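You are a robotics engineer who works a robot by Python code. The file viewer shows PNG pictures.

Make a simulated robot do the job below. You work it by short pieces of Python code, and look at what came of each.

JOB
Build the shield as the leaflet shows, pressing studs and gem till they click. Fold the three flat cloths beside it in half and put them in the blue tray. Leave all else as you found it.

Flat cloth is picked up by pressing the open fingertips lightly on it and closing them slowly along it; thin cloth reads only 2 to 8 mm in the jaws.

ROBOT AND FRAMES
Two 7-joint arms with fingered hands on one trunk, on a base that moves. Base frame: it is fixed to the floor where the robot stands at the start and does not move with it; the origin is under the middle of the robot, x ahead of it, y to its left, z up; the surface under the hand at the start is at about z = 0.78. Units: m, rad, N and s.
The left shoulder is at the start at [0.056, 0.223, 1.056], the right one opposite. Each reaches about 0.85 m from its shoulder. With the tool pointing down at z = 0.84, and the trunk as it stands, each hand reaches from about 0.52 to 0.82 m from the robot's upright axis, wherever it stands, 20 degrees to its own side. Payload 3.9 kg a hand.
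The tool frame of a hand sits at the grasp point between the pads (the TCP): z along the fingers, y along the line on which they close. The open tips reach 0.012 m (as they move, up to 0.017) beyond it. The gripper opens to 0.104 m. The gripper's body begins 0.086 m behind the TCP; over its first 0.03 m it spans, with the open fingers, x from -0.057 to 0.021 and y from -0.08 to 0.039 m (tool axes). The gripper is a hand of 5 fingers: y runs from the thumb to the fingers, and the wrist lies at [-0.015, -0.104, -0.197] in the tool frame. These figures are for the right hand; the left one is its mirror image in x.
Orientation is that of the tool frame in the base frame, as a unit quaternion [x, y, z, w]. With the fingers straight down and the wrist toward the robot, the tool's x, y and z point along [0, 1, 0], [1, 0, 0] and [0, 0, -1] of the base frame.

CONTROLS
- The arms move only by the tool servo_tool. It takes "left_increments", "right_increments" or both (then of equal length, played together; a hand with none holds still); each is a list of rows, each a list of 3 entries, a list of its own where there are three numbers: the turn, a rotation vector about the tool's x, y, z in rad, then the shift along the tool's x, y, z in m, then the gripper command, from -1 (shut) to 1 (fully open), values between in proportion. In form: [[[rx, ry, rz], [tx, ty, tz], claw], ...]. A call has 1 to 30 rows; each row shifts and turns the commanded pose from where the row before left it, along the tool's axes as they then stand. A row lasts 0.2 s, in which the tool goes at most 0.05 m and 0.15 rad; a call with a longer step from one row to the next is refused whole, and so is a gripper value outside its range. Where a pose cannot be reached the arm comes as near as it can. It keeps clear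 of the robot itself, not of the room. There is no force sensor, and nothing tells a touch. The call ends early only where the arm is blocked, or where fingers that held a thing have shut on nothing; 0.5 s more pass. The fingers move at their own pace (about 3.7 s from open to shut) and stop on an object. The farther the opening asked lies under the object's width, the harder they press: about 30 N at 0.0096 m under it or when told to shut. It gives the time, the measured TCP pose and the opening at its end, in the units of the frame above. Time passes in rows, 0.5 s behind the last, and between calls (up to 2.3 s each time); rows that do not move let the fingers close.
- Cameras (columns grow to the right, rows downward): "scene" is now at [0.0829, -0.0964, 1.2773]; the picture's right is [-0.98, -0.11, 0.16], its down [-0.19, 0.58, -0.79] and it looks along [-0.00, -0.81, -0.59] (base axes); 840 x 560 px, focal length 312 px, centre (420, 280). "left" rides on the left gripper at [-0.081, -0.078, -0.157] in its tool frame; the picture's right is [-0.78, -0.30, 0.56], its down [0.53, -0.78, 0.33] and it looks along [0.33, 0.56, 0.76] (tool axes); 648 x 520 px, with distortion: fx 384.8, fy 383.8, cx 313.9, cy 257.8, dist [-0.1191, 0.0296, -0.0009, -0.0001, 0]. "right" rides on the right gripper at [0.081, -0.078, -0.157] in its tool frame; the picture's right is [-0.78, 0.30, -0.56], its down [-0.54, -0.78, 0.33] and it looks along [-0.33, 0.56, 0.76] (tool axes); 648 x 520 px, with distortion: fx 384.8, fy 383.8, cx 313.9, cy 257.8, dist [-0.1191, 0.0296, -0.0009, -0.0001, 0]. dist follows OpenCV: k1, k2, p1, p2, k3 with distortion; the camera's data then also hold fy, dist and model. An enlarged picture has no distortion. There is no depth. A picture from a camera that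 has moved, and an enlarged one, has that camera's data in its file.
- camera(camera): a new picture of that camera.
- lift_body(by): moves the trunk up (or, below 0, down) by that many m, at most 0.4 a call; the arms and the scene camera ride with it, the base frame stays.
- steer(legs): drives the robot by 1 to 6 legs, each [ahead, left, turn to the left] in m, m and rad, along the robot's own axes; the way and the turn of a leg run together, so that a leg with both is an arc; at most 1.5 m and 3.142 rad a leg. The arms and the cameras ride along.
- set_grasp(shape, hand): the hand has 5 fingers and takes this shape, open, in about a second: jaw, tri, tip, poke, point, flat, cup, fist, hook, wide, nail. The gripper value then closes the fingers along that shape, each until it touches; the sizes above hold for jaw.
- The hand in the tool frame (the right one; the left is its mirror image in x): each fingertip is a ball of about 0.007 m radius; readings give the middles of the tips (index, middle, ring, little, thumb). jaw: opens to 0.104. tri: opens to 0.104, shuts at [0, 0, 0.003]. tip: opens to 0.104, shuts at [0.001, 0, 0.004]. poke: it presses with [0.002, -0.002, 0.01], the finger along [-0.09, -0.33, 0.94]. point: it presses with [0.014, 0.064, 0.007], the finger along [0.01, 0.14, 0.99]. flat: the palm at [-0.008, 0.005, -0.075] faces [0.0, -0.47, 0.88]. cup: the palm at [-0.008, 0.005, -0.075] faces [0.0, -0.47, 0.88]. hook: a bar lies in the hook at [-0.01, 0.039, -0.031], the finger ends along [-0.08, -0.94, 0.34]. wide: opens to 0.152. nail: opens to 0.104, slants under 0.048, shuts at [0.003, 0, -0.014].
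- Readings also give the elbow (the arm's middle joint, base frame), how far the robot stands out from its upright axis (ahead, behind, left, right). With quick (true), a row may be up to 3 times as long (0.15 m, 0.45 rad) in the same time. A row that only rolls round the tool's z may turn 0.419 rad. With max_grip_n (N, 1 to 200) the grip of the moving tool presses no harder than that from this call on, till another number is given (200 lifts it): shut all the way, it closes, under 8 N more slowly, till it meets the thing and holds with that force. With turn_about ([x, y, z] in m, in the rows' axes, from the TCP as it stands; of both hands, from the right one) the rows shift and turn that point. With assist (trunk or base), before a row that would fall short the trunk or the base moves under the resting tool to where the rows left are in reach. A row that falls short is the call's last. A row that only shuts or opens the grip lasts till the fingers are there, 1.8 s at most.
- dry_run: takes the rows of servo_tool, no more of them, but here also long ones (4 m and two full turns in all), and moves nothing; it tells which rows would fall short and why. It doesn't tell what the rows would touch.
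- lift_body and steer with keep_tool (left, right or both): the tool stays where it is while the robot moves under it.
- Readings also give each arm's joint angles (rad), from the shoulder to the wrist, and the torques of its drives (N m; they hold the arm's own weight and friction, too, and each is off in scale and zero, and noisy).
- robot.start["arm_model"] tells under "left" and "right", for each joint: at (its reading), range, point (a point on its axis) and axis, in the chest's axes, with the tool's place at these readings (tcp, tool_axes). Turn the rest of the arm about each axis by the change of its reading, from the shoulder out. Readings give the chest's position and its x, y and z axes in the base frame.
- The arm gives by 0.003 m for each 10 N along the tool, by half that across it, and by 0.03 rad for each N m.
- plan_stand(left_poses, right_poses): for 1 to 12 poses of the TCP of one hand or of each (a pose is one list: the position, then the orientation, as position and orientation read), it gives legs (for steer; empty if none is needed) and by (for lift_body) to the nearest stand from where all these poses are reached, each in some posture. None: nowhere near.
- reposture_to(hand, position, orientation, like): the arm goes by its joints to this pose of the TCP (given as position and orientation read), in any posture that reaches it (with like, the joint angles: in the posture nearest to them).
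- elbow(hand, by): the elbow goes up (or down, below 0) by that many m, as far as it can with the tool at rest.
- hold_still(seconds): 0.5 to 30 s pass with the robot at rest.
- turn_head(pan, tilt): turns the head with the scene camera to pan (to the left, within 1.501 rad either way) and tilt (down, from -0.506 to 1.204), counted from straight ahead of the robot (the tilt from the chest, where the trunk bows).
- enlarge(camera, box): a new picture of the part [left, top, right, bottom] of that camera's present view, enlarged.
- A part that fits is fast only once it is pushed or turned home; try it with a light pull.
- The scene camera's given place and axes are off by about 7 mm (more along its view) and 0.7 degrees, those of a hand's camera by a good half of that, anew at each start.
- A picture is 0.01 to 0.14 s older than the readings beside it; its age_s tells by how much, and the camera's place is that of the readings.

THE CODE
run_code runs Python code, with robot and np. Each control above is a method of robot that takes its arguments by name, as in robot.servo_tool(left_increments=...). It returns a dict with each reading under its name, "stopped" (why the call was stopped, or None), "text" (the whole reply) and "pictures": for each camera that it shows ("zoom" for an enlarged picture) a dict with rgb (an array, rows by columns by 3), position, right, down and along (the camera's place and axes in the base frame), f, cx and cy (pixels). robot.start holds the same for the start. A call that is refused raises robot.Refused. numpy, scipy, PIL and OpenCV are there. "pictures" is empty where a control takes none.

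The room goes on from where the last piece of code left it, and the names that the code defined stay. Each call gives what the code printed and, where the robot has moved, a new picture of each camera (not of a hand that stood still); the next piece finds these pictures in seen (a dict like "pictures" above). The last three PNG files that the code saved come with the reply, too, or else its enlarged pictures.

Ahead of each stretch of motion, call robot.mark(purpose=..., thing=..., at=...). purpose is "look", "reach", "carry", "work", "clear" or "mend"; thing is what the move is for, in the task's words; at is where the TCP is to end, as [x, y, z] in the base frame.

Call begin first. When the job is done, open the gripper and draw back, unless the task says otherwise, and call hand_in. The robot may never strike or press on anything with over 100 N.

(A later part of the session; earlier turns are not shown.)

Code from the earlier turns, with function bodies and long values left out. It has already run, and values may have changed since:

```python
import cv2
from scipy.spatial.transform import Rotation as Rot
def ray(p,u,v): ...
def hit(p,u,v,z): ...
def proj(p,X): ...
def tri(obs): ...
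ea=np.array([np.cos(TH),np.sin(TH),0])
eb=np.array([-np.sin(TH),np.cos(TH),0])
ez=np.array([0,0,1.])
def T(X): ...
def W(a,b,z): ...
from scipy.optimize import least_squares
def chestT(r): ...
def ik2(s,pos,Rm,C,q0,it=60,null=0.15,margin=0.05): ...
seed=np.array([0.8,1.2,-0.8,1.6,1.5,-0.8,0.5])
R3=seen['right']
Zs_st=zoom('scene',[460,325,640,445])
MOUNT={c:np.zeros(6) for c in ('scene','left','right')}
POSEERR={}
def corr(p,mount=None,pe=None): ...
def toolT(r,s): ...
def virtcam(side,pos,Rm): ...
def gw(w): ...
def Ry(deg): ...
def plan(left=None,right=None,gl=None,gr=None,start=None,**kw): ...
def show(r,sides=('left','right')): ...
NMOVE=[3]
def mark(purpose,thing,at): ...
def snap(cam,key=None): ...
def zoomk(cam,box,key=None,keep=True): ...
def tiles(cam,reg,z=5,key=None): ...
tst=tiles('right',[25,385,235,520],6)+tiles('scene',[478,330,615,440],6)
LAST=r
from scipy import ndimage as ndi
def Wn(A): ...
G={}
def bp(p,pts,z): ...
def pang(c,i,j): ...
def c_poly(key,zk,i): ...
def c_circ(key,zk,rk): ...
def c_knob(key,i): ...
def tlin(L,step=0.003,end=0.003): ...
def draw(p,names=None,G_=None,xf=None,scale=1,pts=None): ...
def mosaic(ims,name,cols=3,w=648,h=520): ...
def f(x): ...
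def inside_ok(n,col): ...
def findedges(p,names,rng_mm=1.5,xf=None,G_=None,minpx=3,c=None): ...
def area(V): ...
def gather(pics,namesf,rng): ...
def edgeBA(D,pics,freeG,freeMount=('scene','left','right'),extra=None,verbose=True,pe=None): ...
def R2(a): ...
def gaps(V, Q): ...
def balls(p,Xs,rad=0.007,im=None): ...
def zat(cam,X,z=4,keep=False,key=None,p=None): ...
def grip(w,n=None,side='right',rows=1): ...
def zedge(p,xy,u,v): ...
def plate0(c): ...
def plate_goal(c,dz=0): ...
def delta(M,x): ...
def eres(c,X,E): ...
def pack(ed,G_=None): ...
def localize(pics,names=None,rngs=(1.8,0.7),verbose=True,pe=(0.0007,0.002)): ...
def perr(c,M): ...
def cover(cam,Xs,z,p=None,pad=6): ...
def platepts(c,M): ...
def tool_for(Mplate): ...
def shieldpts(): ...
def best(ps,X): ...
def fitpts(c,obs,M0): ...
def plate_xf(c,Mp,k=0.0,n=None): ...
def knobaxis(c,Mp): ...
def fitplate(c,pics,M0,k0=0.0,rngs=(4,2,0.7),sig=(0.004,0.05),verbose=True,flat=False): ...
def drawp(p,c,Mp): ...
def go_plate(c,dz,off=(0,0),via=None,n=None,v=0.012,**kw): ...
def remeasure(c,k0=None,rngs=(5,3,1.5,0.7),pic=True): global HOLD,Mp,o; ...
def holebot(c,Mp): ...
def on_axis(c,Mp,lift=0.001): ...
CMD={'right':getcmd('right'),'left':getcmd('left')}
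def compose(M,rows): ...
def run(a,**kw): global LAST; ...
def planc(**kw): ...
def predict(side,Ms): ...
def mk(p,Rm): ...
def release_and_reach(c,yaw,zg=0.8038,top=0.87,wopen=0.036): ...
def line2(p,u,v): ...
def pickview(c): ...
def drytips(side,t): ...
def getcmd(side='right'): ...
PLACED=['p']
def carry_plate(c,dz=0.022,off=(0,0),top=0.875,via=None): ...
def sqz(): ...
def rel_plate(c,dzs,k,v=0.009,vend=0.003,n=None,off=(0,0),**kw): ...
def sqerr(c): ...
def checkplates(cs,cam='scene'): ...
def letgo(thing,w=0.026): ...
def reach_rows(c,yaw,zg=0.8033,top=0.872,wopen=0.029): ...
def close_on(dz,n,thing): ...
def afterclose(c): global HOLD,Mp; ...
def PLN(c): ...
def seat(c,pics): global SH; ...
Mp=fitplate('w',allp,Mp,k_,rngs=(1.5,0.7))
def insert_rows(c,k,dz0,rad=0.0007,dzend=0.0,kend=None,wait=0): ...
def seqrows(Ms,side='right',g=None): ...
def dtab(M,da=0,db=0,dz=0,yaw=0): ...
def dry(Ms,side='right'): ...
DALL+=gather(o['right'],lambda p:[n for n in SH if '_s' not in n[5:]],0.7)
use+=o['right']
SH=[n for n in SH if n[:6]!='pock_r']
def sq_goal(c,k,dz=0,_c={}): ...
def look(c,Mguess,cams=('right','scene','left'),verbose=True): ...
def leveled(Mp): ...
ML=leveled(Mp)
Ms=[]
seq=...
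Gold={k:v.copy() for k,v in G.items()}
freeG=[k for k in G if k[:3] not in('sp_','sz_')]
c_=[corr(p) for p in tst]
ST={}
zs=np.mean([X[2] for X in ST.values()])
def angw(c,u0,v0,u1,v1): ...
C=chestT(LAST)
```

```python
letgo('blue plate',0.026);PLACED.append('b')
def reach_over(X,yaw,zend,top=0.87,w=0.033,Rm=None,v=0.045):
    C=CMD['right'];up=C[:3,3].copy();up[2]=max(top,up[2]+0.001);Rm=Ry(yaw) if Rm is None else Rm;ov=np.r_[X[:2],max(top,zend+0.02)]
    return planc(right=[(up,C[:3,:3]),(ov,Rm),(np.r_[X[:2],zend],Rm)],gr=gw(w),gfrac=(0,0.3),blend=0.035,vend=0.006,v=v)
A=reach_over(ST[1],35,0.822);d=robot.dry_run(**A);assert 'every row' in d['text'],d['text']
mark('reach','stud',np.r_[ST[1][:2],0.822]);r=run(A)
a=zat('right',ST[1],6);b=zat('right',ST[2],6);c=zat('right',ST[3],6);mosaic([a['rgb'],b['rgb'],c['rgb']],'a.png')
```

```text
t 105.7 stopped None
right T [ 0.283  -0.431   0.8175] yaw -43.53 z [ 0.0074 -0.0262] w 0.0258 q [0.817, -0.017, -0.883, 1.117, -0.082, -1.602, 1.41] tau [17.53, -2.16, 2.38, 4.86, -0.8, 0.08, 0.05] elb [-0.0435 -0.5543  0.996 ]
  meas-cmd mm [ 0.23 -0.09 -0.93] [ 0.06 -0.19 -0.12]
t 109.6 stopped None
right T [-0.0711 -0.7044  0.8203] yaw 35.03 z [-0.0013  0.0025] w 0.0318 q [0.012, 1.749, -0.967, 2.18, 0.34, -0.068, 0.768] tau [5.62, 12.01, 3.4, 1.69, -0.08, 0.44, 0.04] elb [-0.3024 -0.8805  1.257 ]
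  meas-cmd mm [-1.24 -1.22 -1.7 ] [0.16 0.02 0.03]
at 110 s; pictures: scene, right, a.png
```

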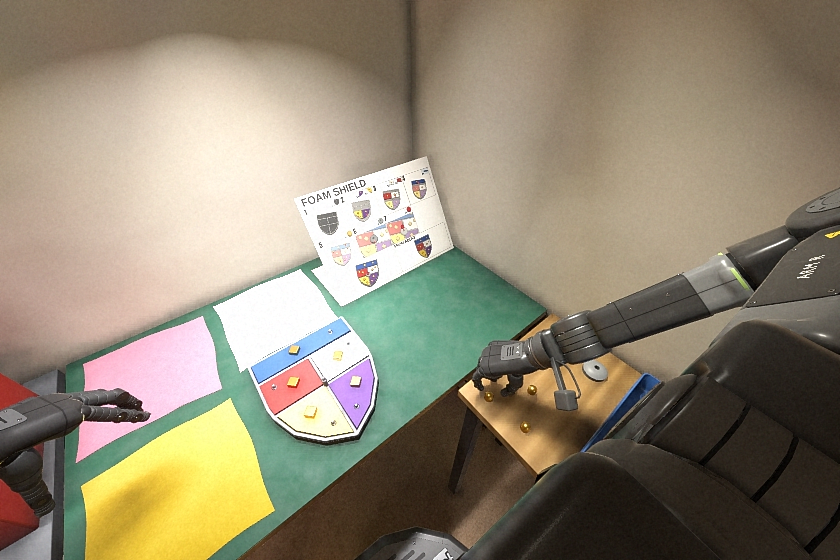

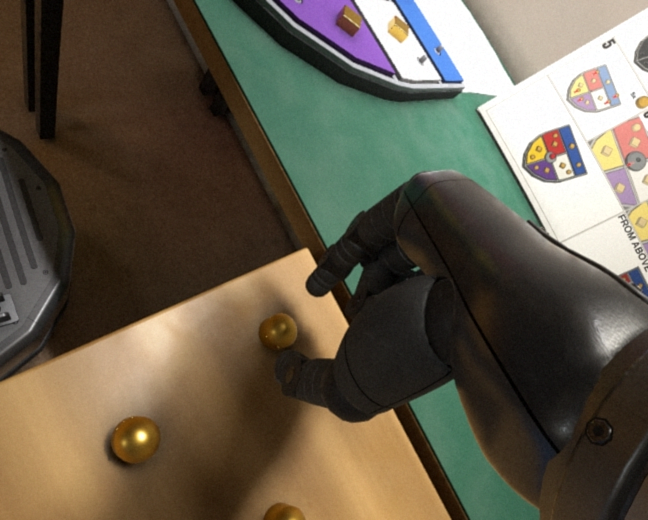

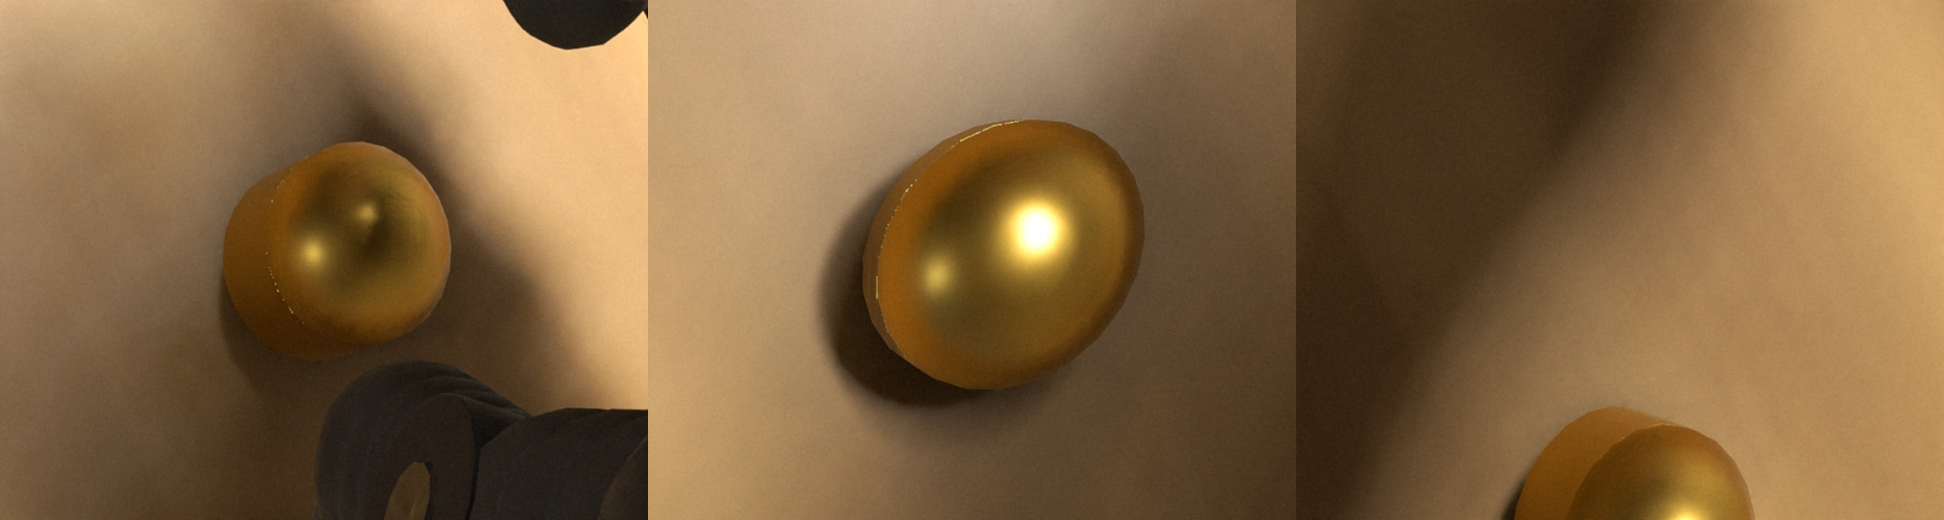

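```python
def revolve(prof,n=72):
    an=np.linspace(0,2*np.pi,n,endpoint=False)
    return np.concatenate([np.c_[r*np.cos(an),r*np.sin(an),np.full(n,z)] for r,z in prof])
def studprof(R,h,d): return [(R,0)]+[(R*np.cos(t),h+d*np.sin(t)) for t in np.linspace(0,np.pi/2,14)]
NTH=48;NRM=np.c_[np.cos(np.linspace(0,2*np.pi,NTH,endpoint=False)),np.sin(np.linspace(0,2*np.pi,NTH,endpoint=False))]
def support(c,X):
    uv=proj(c,X);S=uv@NRM.T;i=S.argmax(0);return S[i,np.arange(NTH)],uv[i]
def siledges(p,c,X,rng_mm,dark=38):
    im=p.setdefault('_g',np.log(ndi.gaussian_filter(p['rgb'].astype(np.float32),(1.0,1.0,0))+8));H,Wd=im.shape[:2]
    h,uv=support(c,X);dep=(X.mean(0)-c['position'])@c['along'];rg=max(2.5,rng_mm*1e-3*c['f']/dep);out=[]
    for i in range(NTH):
        n=NRM[i];t=np.array([-n[1],n[0]]);ss=np.arange(-rg-3,rg+3.01,0.5);pp=uv[i]+ss[:,None]*n
        if pp.min()<3 or pp[:,0].max()>Wd-4 or pp[:,1].max()>H-4:continue
        pr=sum(np.stack([ndi.map_coordinates(im[...,k],[(pp+w*t)[:,1],(pp+w*t)[:,0]],order=1) for k in range(3)],1) for w in(-1.5,0,1.5))/3
        gr=np.linalg.norm(np.gradient(pr,axis=0),axis=1)*2;cand=[j for j in range(6,len(ss)-6) if gr[j]>=max(0.04,0.5*gr[6:-6].max()) and gr[j]>=gr[j-1] and gr[j]>gr[j+1]]
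        def isfinger(j):
            col=np.exp(pr[j])-8;return col.max()<95 and col.max()-col.min()<0.3*col.max()+3
        if not cand:continue
        j=min(cand,key=lambda j:abs(ss[j]))
        if dark and isfinger(j-6):continue
        a_,b_,d_=gr[j-1:j+2];off=0.5*(a_-d_)/(a_-2*b_+d_);e=uv[i]+(ss[j]+0.5*off)*n
        out.append((i,e@n,e,dark and isfinger(min(j+6,len(ss)-1))))
    return [o_ for o_ in out if not o_[3]]
def drawsil(p,Xs,pts=()):
    im=p['rgb'].copy();c=corr(p)
    for X in Xs:
        hull=cv2.convexHull(np.round(proj(c,X)*16).astype(np.int32));cv2.polylines(im,[hull],True,(0,255,255),1,cv2.LINE_AA,4)
    for e in pts:cv2.circle(im,(int(round(e[0])),int(round(e[1]))),2,(255,0,0),-1)
    return im
# right camera here: tie to the shield seen at the top of the picture
ps=cover('right',shieldpts(),3);localize(ps,[n for n in SH if not n.startswith('pock')],rngs=(2,1,0.7))
sc=cover('scene',shieldpts(),5);SH=[n for n in SH if n[:6]!='pock_b' and n!='pegc_b'];localize(sc)
lf=cover('left',shieldpts(),3.5);localize(lf)
for cc in 'pywrb':seat(cc,sc+lf)
s1=zat('scene',ST[1],6)
views=[(a,1),(b,2),(tst[0],1),(tst[3],2),(tst[4],3),(tst[5],4),(tst[6],1),(tst[6],3),(tst[6],4),(tst[6],5),(tst[7],2),(s1,1),(s1,2),(c,3)]
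x=np.r_[0.010,0.009,0.007,0.7805,np.concatenate([ST[i][:2] for i in range(1,6)])]
def SX(x,i): return revolve(studprof(*x[:3]))+np.r_[x[2+2*i:4+2*i],x[3]]
for rng in (2.0,1.0,0.5):
    dat=[(corr(p),i,siledges(p,corr(p),SX(x,i),rng)) for p,i in views];dat=[d for d in dat if len(d[2])>3]
    f=lambda x:np.concatenate([support(c_,SX(x,i))[0][[e[0] for e in E]]-np.array([e[1] for e in E]) for c_,i,E in dat])
    s=least_squares(f,x,loss='cauchy',f_scale=1.5,x_scale=0.001);x=s.x
print(x[:4]*1e3,np.median(abs(s.fun)),[T(np.r_[x[2+2*i:4+2*i],0])[:2] for i in range(1,6)])
mosaic([drawsil(p,[SX(x,i)],[e[2] for e in siledges(p,corr(p),SX(x,i),0.5)]) for p,i in (views[0],views[1],views[2],views[6],views[11],views[13])],'a.png')
```

```text
right47 n 301 med 0.40 [ 0.64 -0.25 -1.19] [ 0.134 -0.029 -0.002]
scene47 n 805 med 0.12 [-0.21  0.69  0.14] [-0.086 -0.007  0.063]
left47 n 1086 med 0.15 [-0.92  0.1  -0.01] [ 0.02  -0.085  0.069]
plate p n [99, 104, 52, 101, 22, 29] med 0.06 d [0.59 0.15 0.18] [ 0.01 -0.11  1.02] squeeze -0.000
off goal a,b,z mm [0.51 0.34 0.18] rot a,b,z deg [ 0.05 -0.1   1.02] hole-peg [ 0.26 -0.34]
plate y n [56, 105, 46, 95, 49, 97] med 0.07 d [-0.98 -0.71  0.24] [-0.04 -0.01 -0.32] squeeze 0.002
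off goal a,b,z mm [-0.69 -1.    0.24] rot a,b,z deg [-0.03 -0.02 -0.32] hole-peg [-0.69 -0.72]
plate w n [103, 100, 97, 71, 42, 22] med 0.10 d [-0.7  -0.16  0.41] [-0.14  0.04  1.01] squeeze -0.000
off goal a,b,z mm [-0.61 -0.38  0.41] rot a,b,z deg [-0.15 -0.01  1.01] hole-peg [0.23 0.1 ]
plate r n [100, 100, 50, 33, 100, 55] med 0.05 d [-0.47  0.49  0.11] [0.03 0.02 0.21] squeeze 0.001
off goal a,b,z mm [-0.61  0.31  0.11] rot a,b,z deg [0.03 0.03 0.21] hole-peg [-0.66  0.52]
plate b n [144, 90, 113, 131] med 0.05 d [-0.82 -0.76  0.18] [0.03 0.03 0.71] squeeze -0.000
off goal a,b,z mm [-0.52 -0.99  0.18] rot a,b,z deg [0.01 0.04 0.71] hole-peg [ 0.73 -0.72]
[  9.393   10.2952   4.1707 783.3721] 0.7025121681311077 [array([-0.0695, -0.703 ]), array([-0.1582, -0.7117]), array([-0.1192, -0.7875]), array([-0.1004, -0.8649]), array([-0.0465, -0.8998])]
at 110 s; pictures: a.png
```

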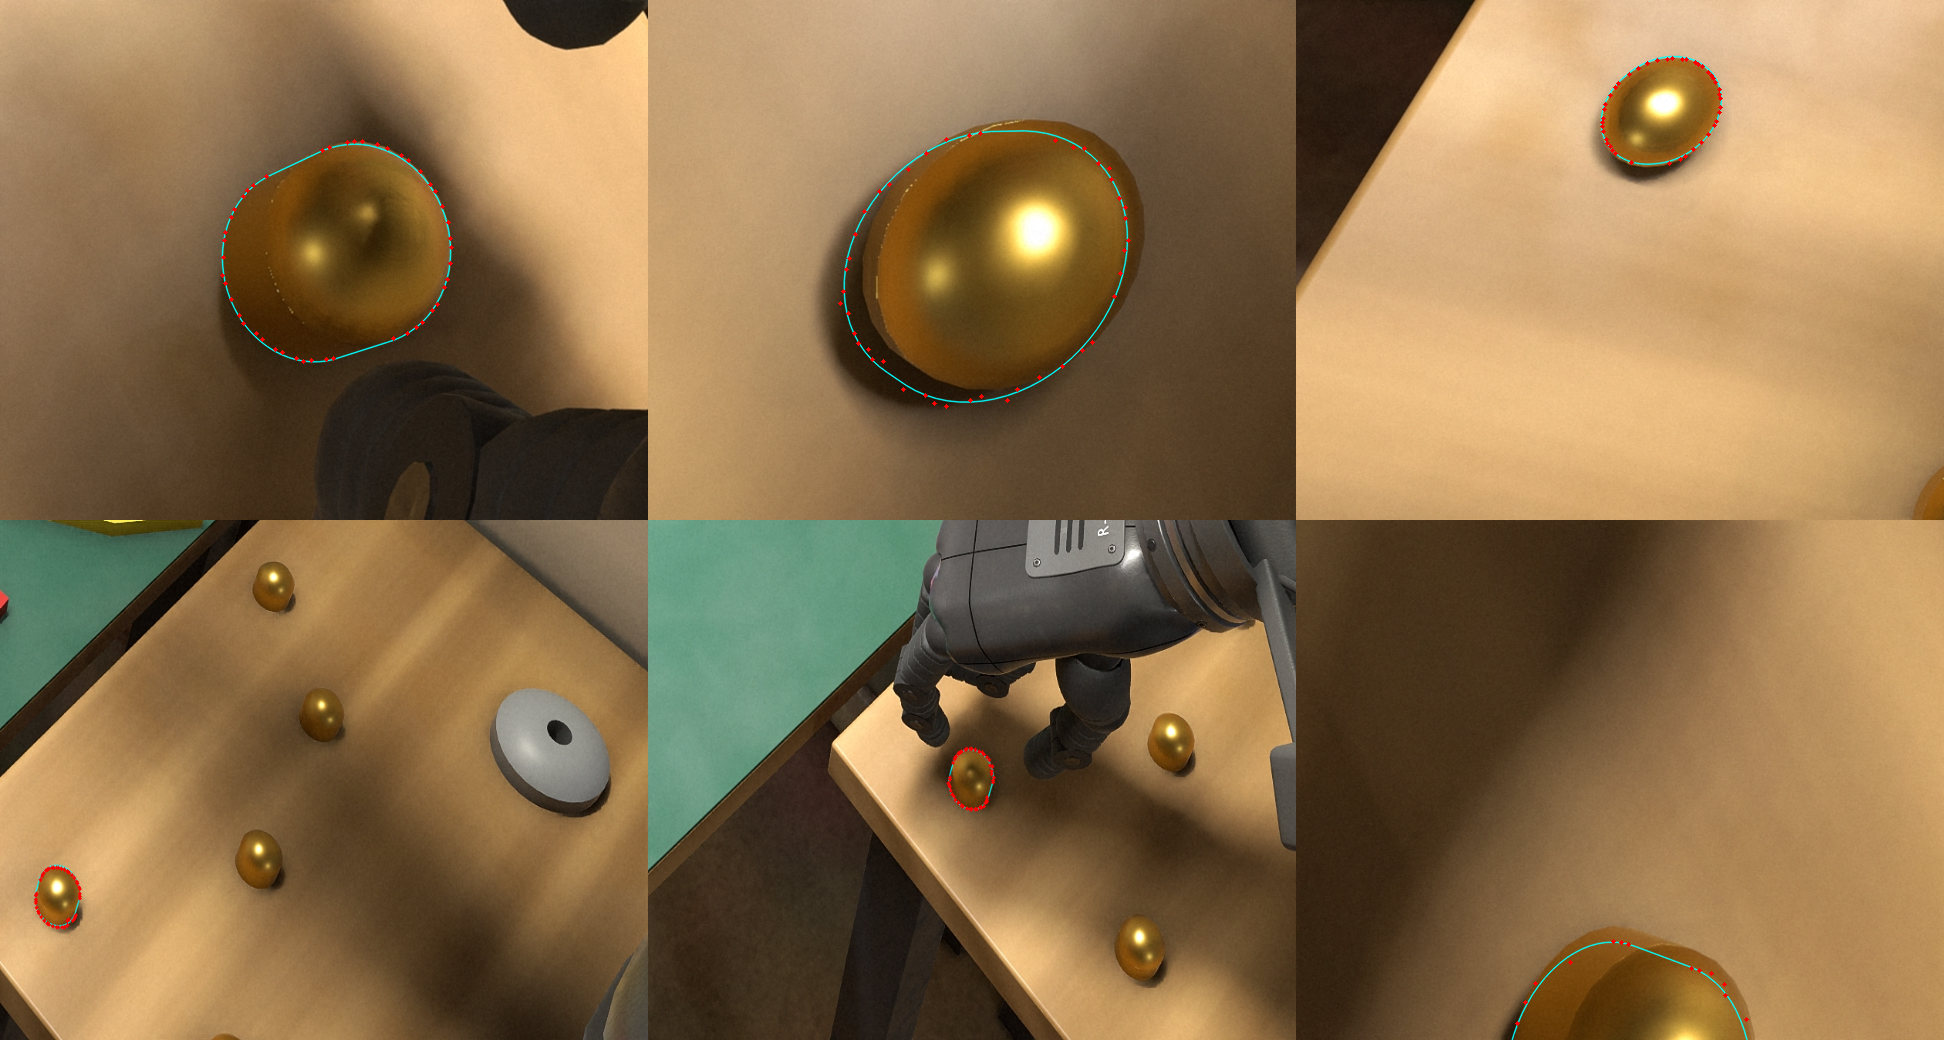

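```python
e47=np.zeros(6);POSEERR['right47']=e47
x=np.r_[x,e47]
def cam_of(p,x): return corr(p,None,x[14:20]) if p['key']=='right47' else corr(p)
for rng in (2.0,1.2,0.7,0.4):
    dat=[(p,i,siledges(p,cam_of(p,x),SX(x,i),rng)) for p,i in views];dat=[d for d in dat if len(d[2])>3]
    f=lambda x:np.r_[np.concatenate([support(cam_of(p,x),SX(x,i))[0][[e[0] for e in E]]-np.array([e[1] for e in E]) for p,i,E in dat]),x[14:17]/0.0005,x[17:20]/0.0015]
    s=least_squares(f,x,loss='cauchy',f_scale=1.5,x_scale=0.001);x=s.x
POSEERR['right47']=x[14:20]
print(x[:4]*1e3,np.median(abs(s.fun)),[T(np.r_[x[2+2*i:4+2*i],0])[:2] for i in range(1,6)],x[14:17]*1e3,np.degrees(x[17:]))
mosaic([drawsil(p,[SX(x,i)],[e[2] for e in siledges(p,corr(p),SX(x,i),0.5)]) for p,i in (views[0],views[1],views[13])],'a.png')
```

```text
[  9.4381  10.7638   1.1567 782.6975] 0.3728812111530715 [array([-0.0699, -0.7031]), array([-0.1582, -0.7118]), array([-0.1192, -0.7878]), array([-0.1004, -0.8652]), array([-0.0463, -0.9004])] [-0.8093  0.8293 -0.5357] [-0.0238 -0.0531 -0.0778]
at 110 s; pictures: a.png
```

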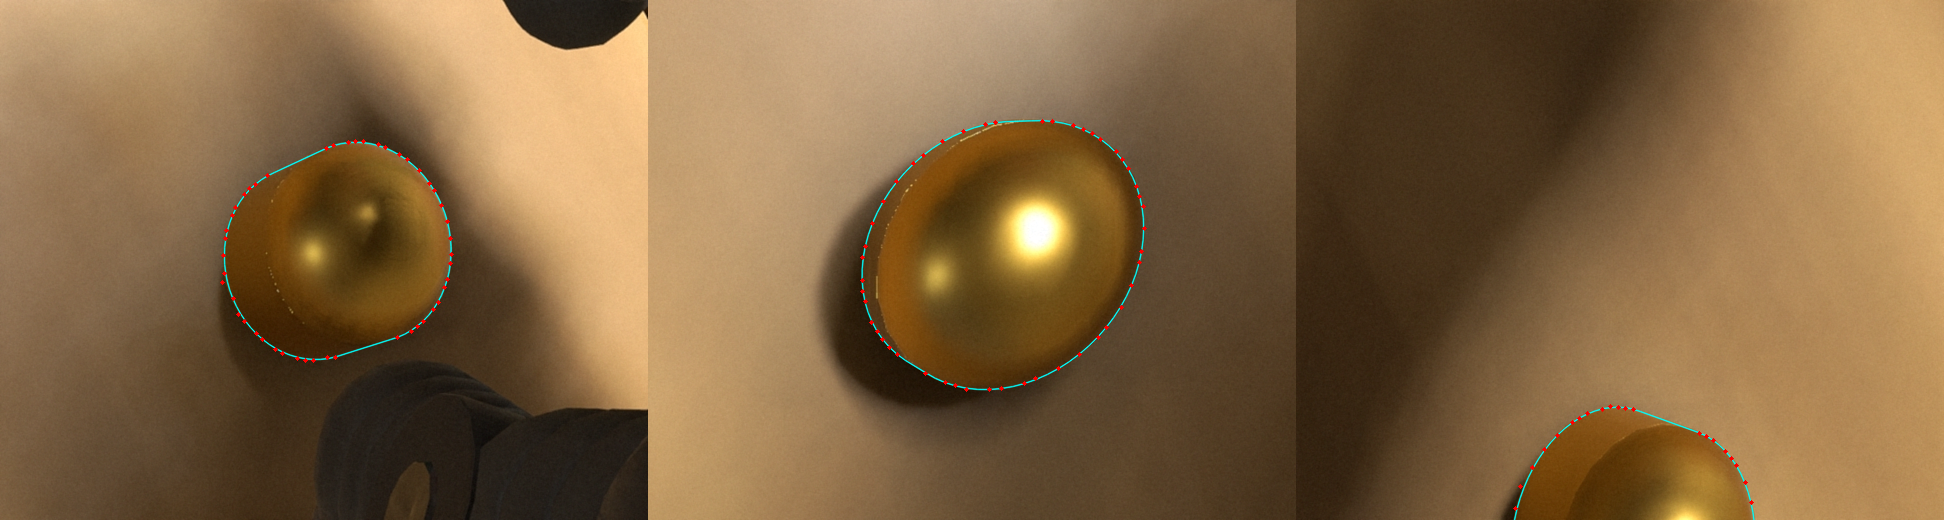

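```python
SR,SHt,SD=0.00944,0.0108,0.0025;Z_SIDE=0.7827
for i in range(1,6):ST[i]=np.r_[x[2+2*i:4+2*i],Z_SIDE]
STUD=revolve(studprof(SR,SHt,SD))
def trueTool(key=None,side='right'):
    key=key or side+str(NMOVE[0]);e=POSEERR.get(key,np.zeros(6));M=toolT(LAST,side)
    cp=virtcam(side,M[:3,3],M[:3,:3])['position'];N=M.copy();Rm=Rot.from_rotvec(e[3:]).as_matrix();N[:3,:3]=Rm@M[:3,:3];N[:3,3]=cp+e[:3]+Rm@(M[:3,3]-cp);return N
def fitrev(model,pics,M0,rngs=(2.5,1.2,0.6,0.4),sig=(0.003,0.003,0.003,0.03),verbose=True,dark=38):
    xx=np.zeros(5);sg=np.array([sig[0],sig[1],sig[2],sig[3],sig[3]]);pose=lambda xx:delta(M0,np.r_[xx,0]);XX=lambda xx:model@pose(xx)[:3,:3].T+pose(xx)[:3,3]
    cs=[corr(p) for p in pics]
    for rng in rngs:
        dat=[(c,siledges(p,c,XX(xx),rng,dark)) for p,c in zip(pics,cs)];dat=[d for d in dat if len(d[1])>2]
        f=lambda xx:np.r_[np.concatenate([support(c,XX(xx))[0][[e[0] for e in E]]-np.array([e[1] for e in E]) for c,E in dat]),xx/sg]
        s=least_squares(f,xx,loss='cauchy',f_scale=max(1.0,rng*1.5),x_scale=0.001);xx=s.x
    M=pose(xx)
    if verbose:print('fit n',[len(d[1]) for d in dat],'med %.2f'%np.median(abs(s.fun[:-5])),'at',T(M[:3,3]),'axis a,b deg',np.degrees([M[:3,2]@ea,M[:3,2]@eb]).round(1))
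    fitrev.ims=[drawsil(p,[XX(xx)],[e[2] for e in siledges(p,c,XX(xx),0.4,dark)]) for p,c in zip(pics,cs)]
    return M
def descend_on(X,dzg,w=0.029):
    Mt=trueTool();C=CMD['right'];goal=np.r_[X[:2],X[2]+dzg]-0.0003*Mt[:3,0]-0.0008*Mt[:3,1];d=goal-Mt[:3,3]
    p1=C[:3,3]+np.r_[d[:2],min(0,d[2]+0.016)];p2=C[:3,3]+d
    return planc(right=[(p1,C[:3,:3]),(p2,C[:3,:3])],gr=gw(w),v=0.014,blend=0.004,vend=0.004),p2
A,tp=descend_on(ST[1],0.0098)
mark('reach','stud',tp);r=run(A)
a=zat('right',ST[1],6);Ms_=fitrev(STUD,[a],mk(ST[1],np.eye(3)),sig=(0.003,0.003,0.0005,0.0001))
M=toolT(LAST,'right');print('stud in tool',(np.linalg.inv(M)@Ms_)[:3,3]*1e3,r['right_fingertips']);mosaic(fitrev.ims,'a.png',1)
```

```text
t 111.3 stopped None
right T [-0.0683 -0.7031  0.7931] yaw 35.03 z [0.0025 0.0013] w 0.0297 q [-0.063, 1.66, -0.911, 2.115, 0.346, -0.082, 0.714] tau [5.36, 12.01, 3.22, 1.73, -0.06, 0.47, 0.04] elb [-0.3014 -0.8833  1.227 ]
  meas-cmd mm [-0.08 -0.19 -1.52] [ 0.02 -0.16  0.03]
fit n [48] med 0.43 at [-0.0696 -0.7035  0.7836] axis a,b deg [0. 0.]
stud in tool [ 0.4415 -1.2887  9.5263] [[-0.0007, 0.0219, 0.0037], [-0.0079, -0.0043, -0.0472], [-0.0248, -0.0065, -0.0568], [-0.0359, -0.0085, -0.0628], [0.0002, -0.0225, 0.0032]]
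at 111 s; pictures: scene, right, a.png
```

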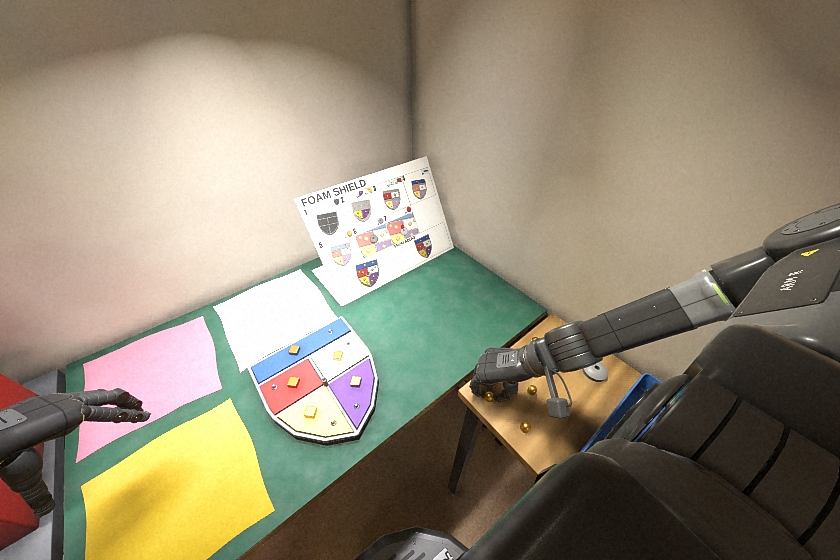

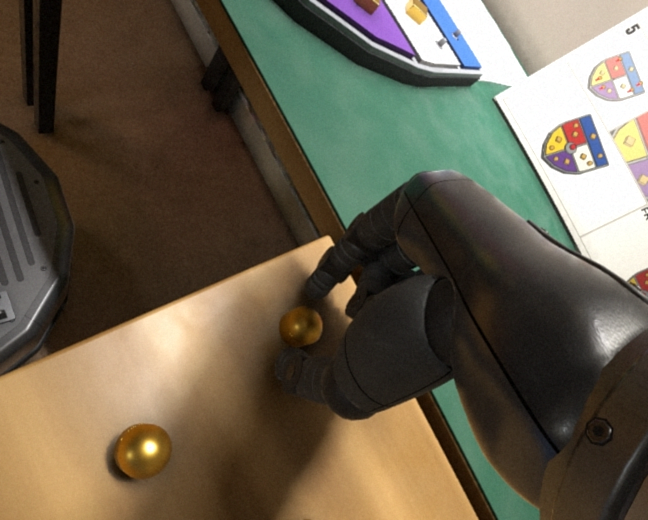

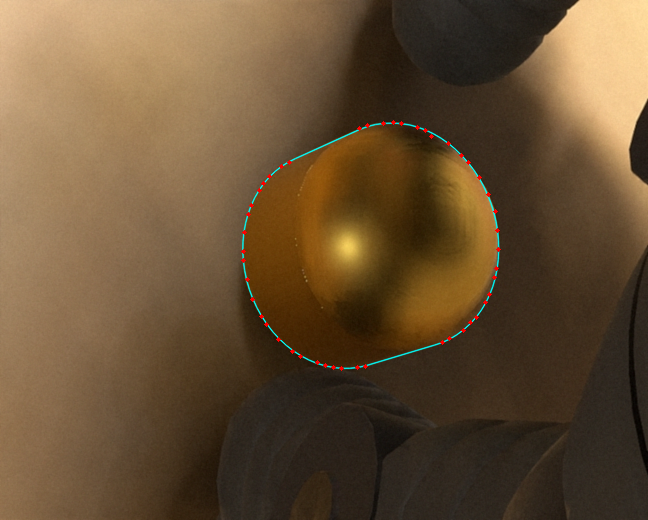

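```python
HS=np.linalg.inv(M)@Ms_
r=run({'right_increments':[[[0,0,0],[0,0,0],-1.0]]},max_grip_n=12);print(r['right_fingertips'])
def inhand(model=None,sig=(0.002,0.002,0.0005,0.05),z=6):
    global HS
    model=STUD if model is None else model
    M=toolT(LAST,'right');key='right%d'%NMOVE[0];POSEERR[key]=np.zeros(6);M0=M@HS;a=zat('right',M0[:3,3]+[0,0,0.005],z)
    Ms_=fitrev(model,[a],M0,sig=sig);HS=np.linalg.inv(M)@Ms_;print('in tool mm',(HS[:3,3]*1e3).round(2),'axis deg',np.degrees(-HS[:2,2]).round(1));return fitrev.ims
mosaic(inhand(),'a.png',1)
```

```text
t 112.8 stopped None
right T [-0.0687 -0.7034  0.7929] yaw 34.87 z [0. 0.] w 0.0138 q [-0.063, 1.66, -0.913, 2.115, 0.346, -0.082, 0.714] tau [5.23, 11.43, 3.5, 1.9, -0.11, 0.53, 0.04] elb [-0.3014 -0.8833  1.227 ]
  meas-cmd mm [-0.42 -0.42 -1.72] [ 0.   -0.   -0.13]
[[0.0009, 0.0118, 0.0037], [-0.0085, -0.0029, -0.0528], [-0.0248, -0.0074, -0.0603], [-0.0359, -0.0083, -0.0674], [0.0006, -0.0157, 0.0034]]
fit n [30] med 0.33 at [-0.0701 -0.7034  0.785 ] axis a,b deg [-3.3 -0.2]
in tool mm [ 0.76 -1.21  7.87] axis deg [-1.7  2.8]
at 113 s; pictures: scene, right, a.png
```

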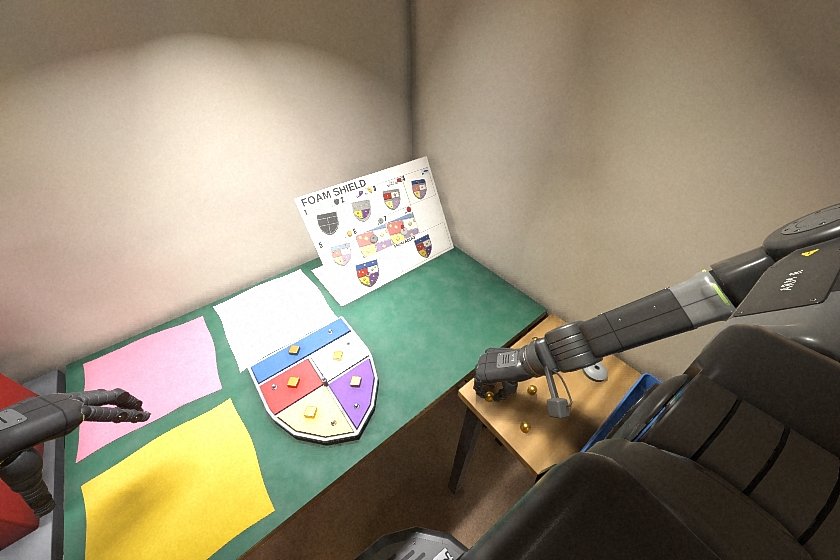

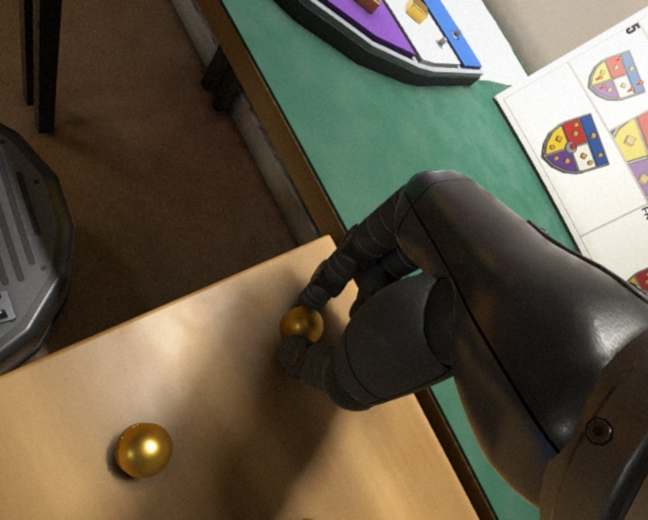

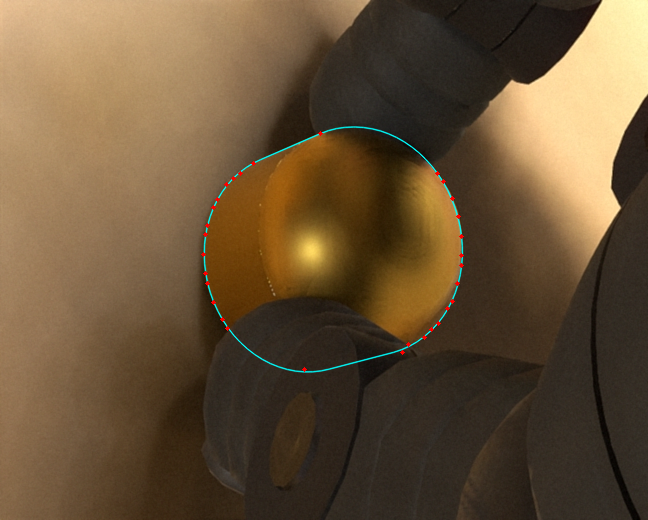

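```python
Z_PT=0.8082   # top of seated plates
def carry_cap(peg,yaw,zbot,top=0.868,lift=0.0):
    C=CMD['right'];Rm=Ry(yaw);tp=W(*G['peg_'+peg],zbot)-Rm@HS[:3,3];up=C[:3,3].copy();up[2]=top;ov=tp.copy();ov[2]=top
    return planc(right=[(up,C[:3,:3]),(ov,Rm),(tp,Rm)],v=0.042,blend=0.03,vend=0.005),tp
def measure_cap(peg,model=None,sig=(0.003,0.003,0.002,0.06),cams=('right','left','scene'),rngs=(2.5,1.2,0.6,0.4),M0=None,show=True,zr=6):
    global HS,Ms_
    model=STUD if model is None else model;pics=[]
    for cam in cams:
        p=snap(cam);localize(cover(cam,shieldpts(),{'right':2.2,'scene':5,'left':3.5}[cam],p),verbose=False)
    Mt=trueTool();M0=Mt@HS if M0 is None else M0
    pics=[zat(cam,M0[:3,3]+[0,0,0.003],zr if cam=='right' else 6) for cam in cams]
    Ms_=fitrev(model,pics,M0,sig=sig,rngs=rngs);HS=np.linalg.inv(Mt)@Ms_
    print('bottom - peg mm',((T(Ms_[:3,3])[:2]-G['peg_'+peg])*1e3).round(2),'z %.4f'%Ms_[2,3],'in tool',(HS[:3,3]*1e3).round(2),np.degrees(-HS[:2,2]).round(1))
    ims=[]
    for p,im in zip(pics,fitrev.ims):
        q=dict(p);q['rgb']=im;ims.append(draw(q,['pegt_'+peg]))
    if show:mosaic(ims,'a.png',len(ims))
    measure_cap.pics=pics
A,tp=carry_cap('b',20,0.8215);d=robot.dry_run(**A);assert 'every row' in d['text'],d['text']
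mark('carry','stud',tp);r=run(A);print(r['right_fingertips'])
measure_cap('b')
```

```text
t 117.5 stopped None
right T [ 0.2823 -0.5171  0.8291] yaw 20.15 z [0.0053 0.0019] w 0.0135 q [0.73, 0.417, -0.719, 1.381, 0.654, -1.079, 0.129] tau [16.33, 2.48, 4.54, 4.61, -0.13, 0.63, 0.04] elb [-0.0871 -0.6917  0.995 ]
  meas-cmd mm [-0.42 -0.24 -0.27] [ 0.   -0.32  0.15]
[[0.0009, 0.0118, 0.0037], [-0.0077, -0.0019, -0.0587], [-0.0259, -0.0046, -0.0657], [-0.0371, -0.0058, -0.0699], [0.0019, -0.0156, 0.0031]]
fit n [17, 21, 7] med 0.76 at [ 0.2811 -0.5164  0.8209] axis a,b deg [-5.4 -0.1]
bottom - peg mm [-0.25  0.2 ] z 0.8209 in tool [ 1.24 -1.27  8.82] [-1.5  4.7]
at 118 s; pictures: scene, right, a.png
```

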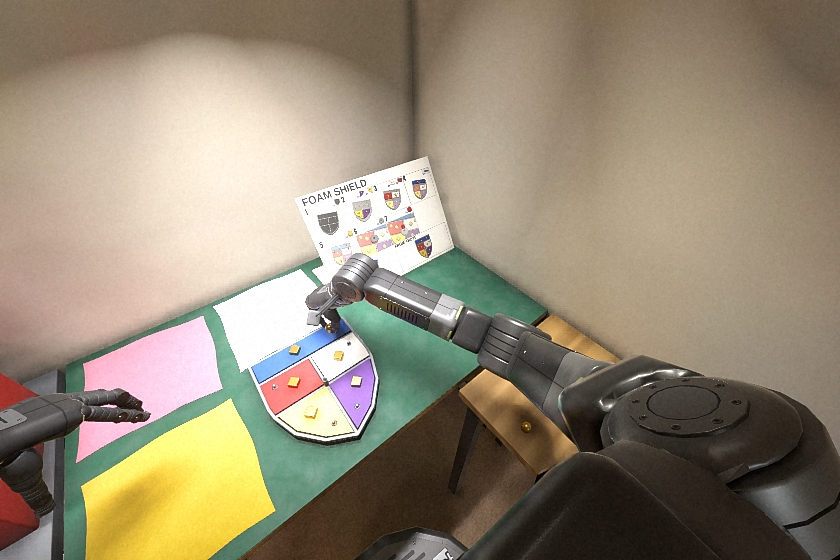

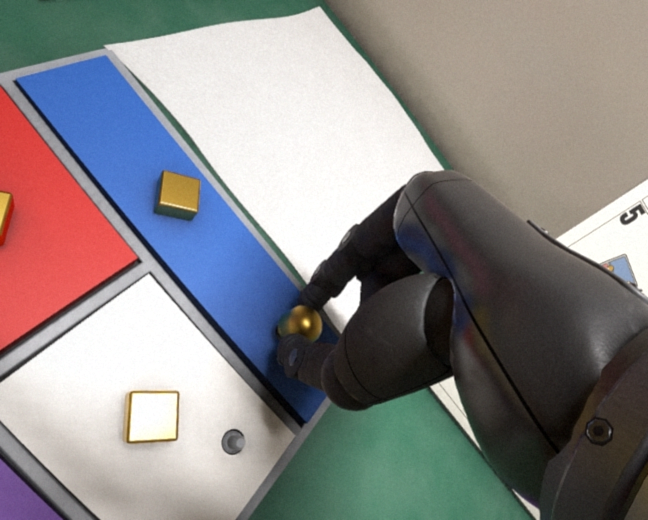

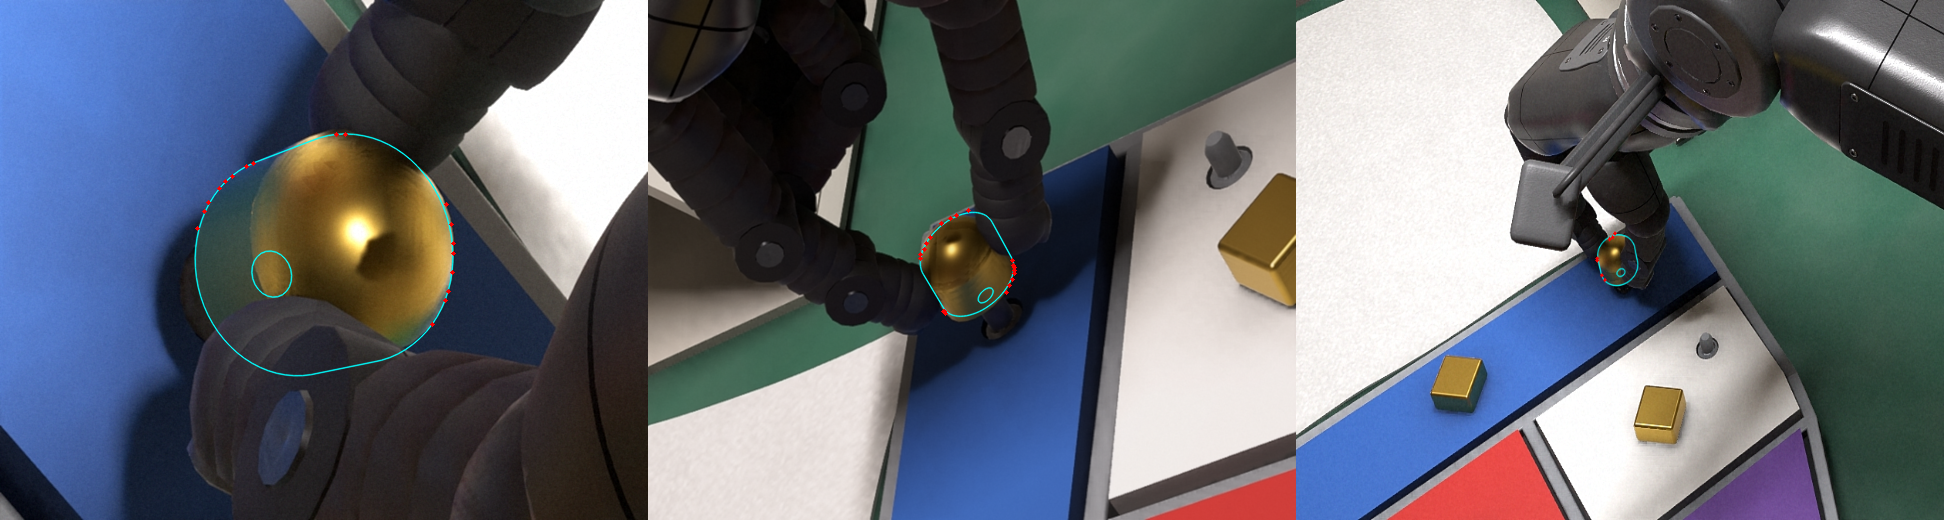

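```python
def crop(p,X,half=100,scale=3.2,gamma=0.6,models=(),names=()):
    c=corr(p);u,v=proj(c,X)[0];u0,v0=int(u-half),int(v-half);H,Wd=p['rgb'].shape[:2];u0=int(np.clip(u0,0,Wd-2*half));v0=int(np.clip(v0,0,H-2*half))
    im=(255*(p['rgb'][v0:v0+2*half,u0:u0+2*half]/255.)**gamma).astype(np.uint8)
    q=dict(p);q['rgb']=cv2.resize(im,None,fx=scale,fy=scale,interpolation=cv2.INTER_CUBIC);q['f']=p['f']*scale;q['cx']=(p['cx']-u0+0.5)*scale-0.5;q['cy']=(p['cy']-v0+0.5)*scale-0.5;q.pop('_f',None);q.pop('_g',None)
    if len(models):q['rgb']=drawsil(q,models)
    if len(names):q['rgb']=draw(q,list(names))
    return q
def placed(model,M): return model@M[:3,:3].T+M[:3,3]
pl=measure_cap.pics[1]
mosaic([crop(pl,Ms_[:3,3])['rgb'],crop(pl,Ms_[:3,3],models=[placed(STUD,Ms_)],names=['pegt_b','pegc_b'])['rgb'],crop(measure_cap.pics[0],Ms_[:3,3]+[0,0,0.005],200,1.6)['rgb']],'a.png',3,640,640)
```

```text
at 118 s; pictures: a.png
```

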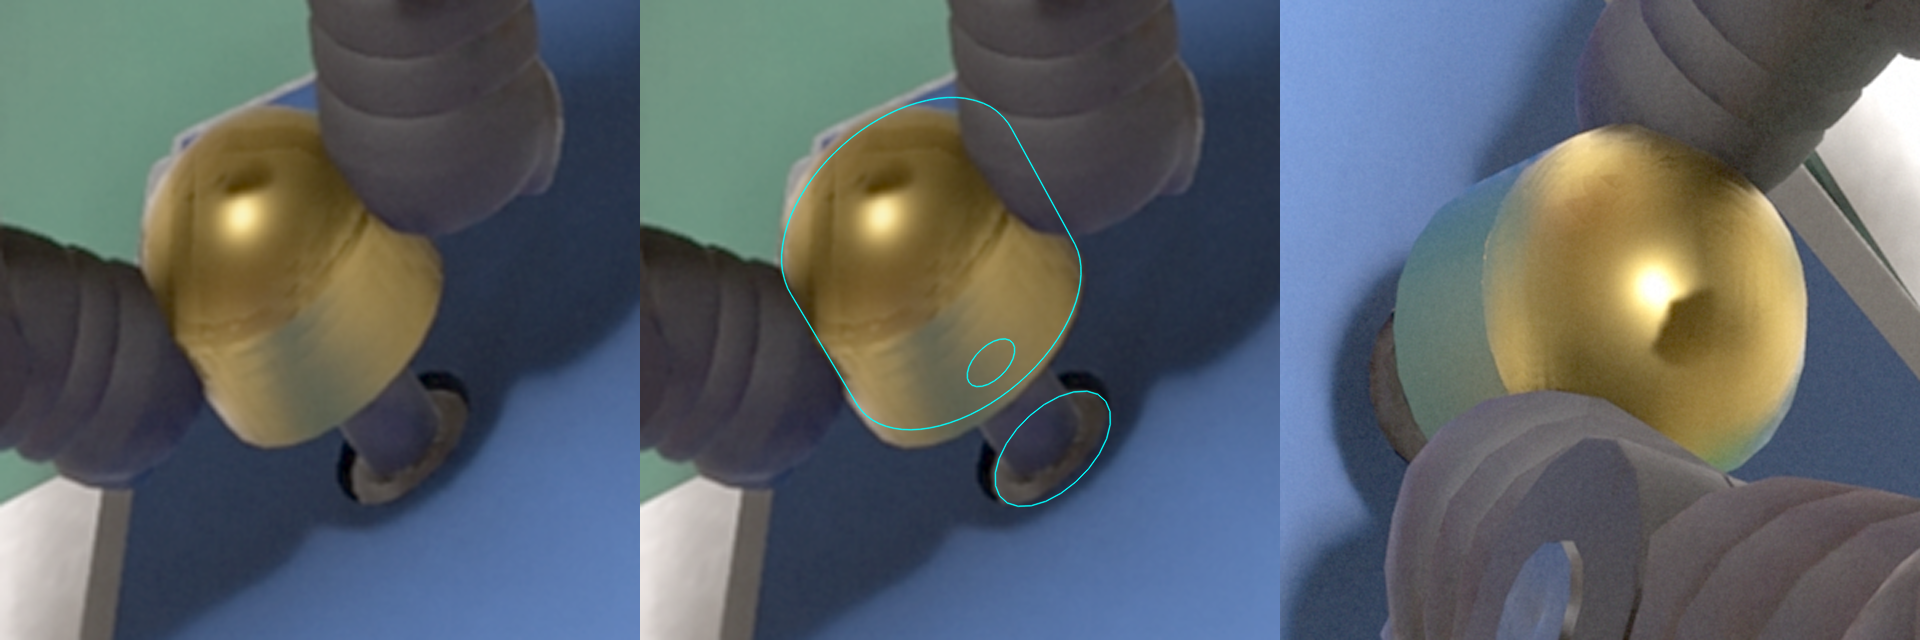

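```python
def studprof(R,h,d):
    Rs=(R*R+d*d)/(2*d);t0=np.arcsin(min(1,R/Rs))
    return [(R,0)]+[(Rs*np.sin(t),h+d-Rs*(1-np.cos(t))) for t in np.linspace(t0,0,12)]
def siledges(p,c,X,rng_mm,dark=38):
    im=p.get('_g')
    if im is None:im=p['_g']=np.log(ndi.gaussian_filter(p['rgb'].astype(np.float32),(1.0,1.0,0))+8)
    H,Wd=im.shape[:2];h,uv=support(c,X);dep=(X.mean(0)-c['position'])@c['along'];rg=max(2.5,rng_mm*1e-3*c['f']/dep);out=[]
    for i in range(NTH):
        n=NRM[i];t=np.array([-n[1],n[0]]);ss=np.arange(-rg-3,rg+3.01,0.5);pp=uv[i]+ss[:,None]*n
        if pp.min()<3 or pp[:,0].max()>Wd-4 or pp[:,1].max()>H-4:continue
        pr=sum(np.stack([ndi.map_coordinates(im[...,k],[(pp+w*t)[:,1],(pp+w*t)[:,0]],order=1) for k in range(3)],1) for w in(-1.5,0,1.5))/3
        m=pr.mean(1,keepdims=True);ft=np.c_[(pr-m)*1.5,m*0.8]
        gr=np.linalg.norm(np.gradient(ft,axis=0),axis=1)*2;cand=[j for j in range(6,len(ss)-6) if gr[j]>=max(0.03,0.55*gr[6:-6].max()) and gr[j]>=gr[j-1] and gr[j]>gr[j+1]]
        def isfinger(j):
            col=np.exp(pr[j])-8;return col.max()<85 and abs(col[0]-col[1])<0.2*col.max()+1 and -0.3*col.max()-2<col[0]-col[2]<0.3*col.max()+1 and col[1]<max(col[0],col[2])+2
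        if not cand:continue
        j=min(cand,key=lambda j:abs(ss[j]))
        if dark and (isfinger(j-6) or isfinger(min(j+6,len(ss)-1))):continue
        a_,b_,d_=gr[j-1:j+2];off=0.5*(a_-d_)/(a_-2*b_+d_);e=uv[i]+(ss[j]+0.5*off)*n
        out.append((i,e@n,e))
    return out
pics=measure_cap.pics;cs=[corr(p) for p in pics];M0=trueTool()@HS;xx=np.r_[0,0,-0.001,0.04*eb[:2]*1,0.0045,SHt]
def XX(xx): return placed(revolve(studprof(SR,xx[6],xx[5])),delta(M0,np.r_[xx[:5],0]))
for rng in (1.5,1.0,0.6,0.4):
    dat=[(c,siledges(p,c,XX(xx),rng)) for p,c in zip(pics,cs)]
    f=lambda xx:np.r_[np.concatenate([support(c,XX(xx))[0][[e[0] for e in E]]-np.array([e[1] for e in E]) for c,E in dat]),xx[:5]/[0.003,0.003,0.003,0.1,0.1],(xx[6]-SHt)/0.0001]
    s=least_squares(f,xx,loss='cauchy',f_scale=1.0,x_scale=0.001);xx=s.x
Ms_=delta(M0,np.r_[xx[:5],0]);print(xx[5:],[len(d[1]) for d in dat],np.median(abs(s.fun)),T(Ms_[:3,3]),G['peg_b'],np.degrees([Ms_[:3,2]@ea,Ms_[:3,2]@eb]))
mosaic([crop(pics[1],Ms_[:3,3],models=[XX(xx)],names=['pegt_b'])['rgb'],crop(pics[2],Ms_[:3,3],60,5.33,models=[XX(xx)])['rgb'],crop(pics[0],Ms_[:3,3]+[0,0,0.005],200,1.6,models=[XX(xx)])['rgb']],'a.png',3,640,640)
```

```text
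[0.0058 0.0114] [21, 33, 13] 0.31807804041955023 [ 0.2816 -0.5167  0.8189] [ 0.2813 -0.5166] [-0.0002 -1.1841]
at 118 s; pictures: a.png
```

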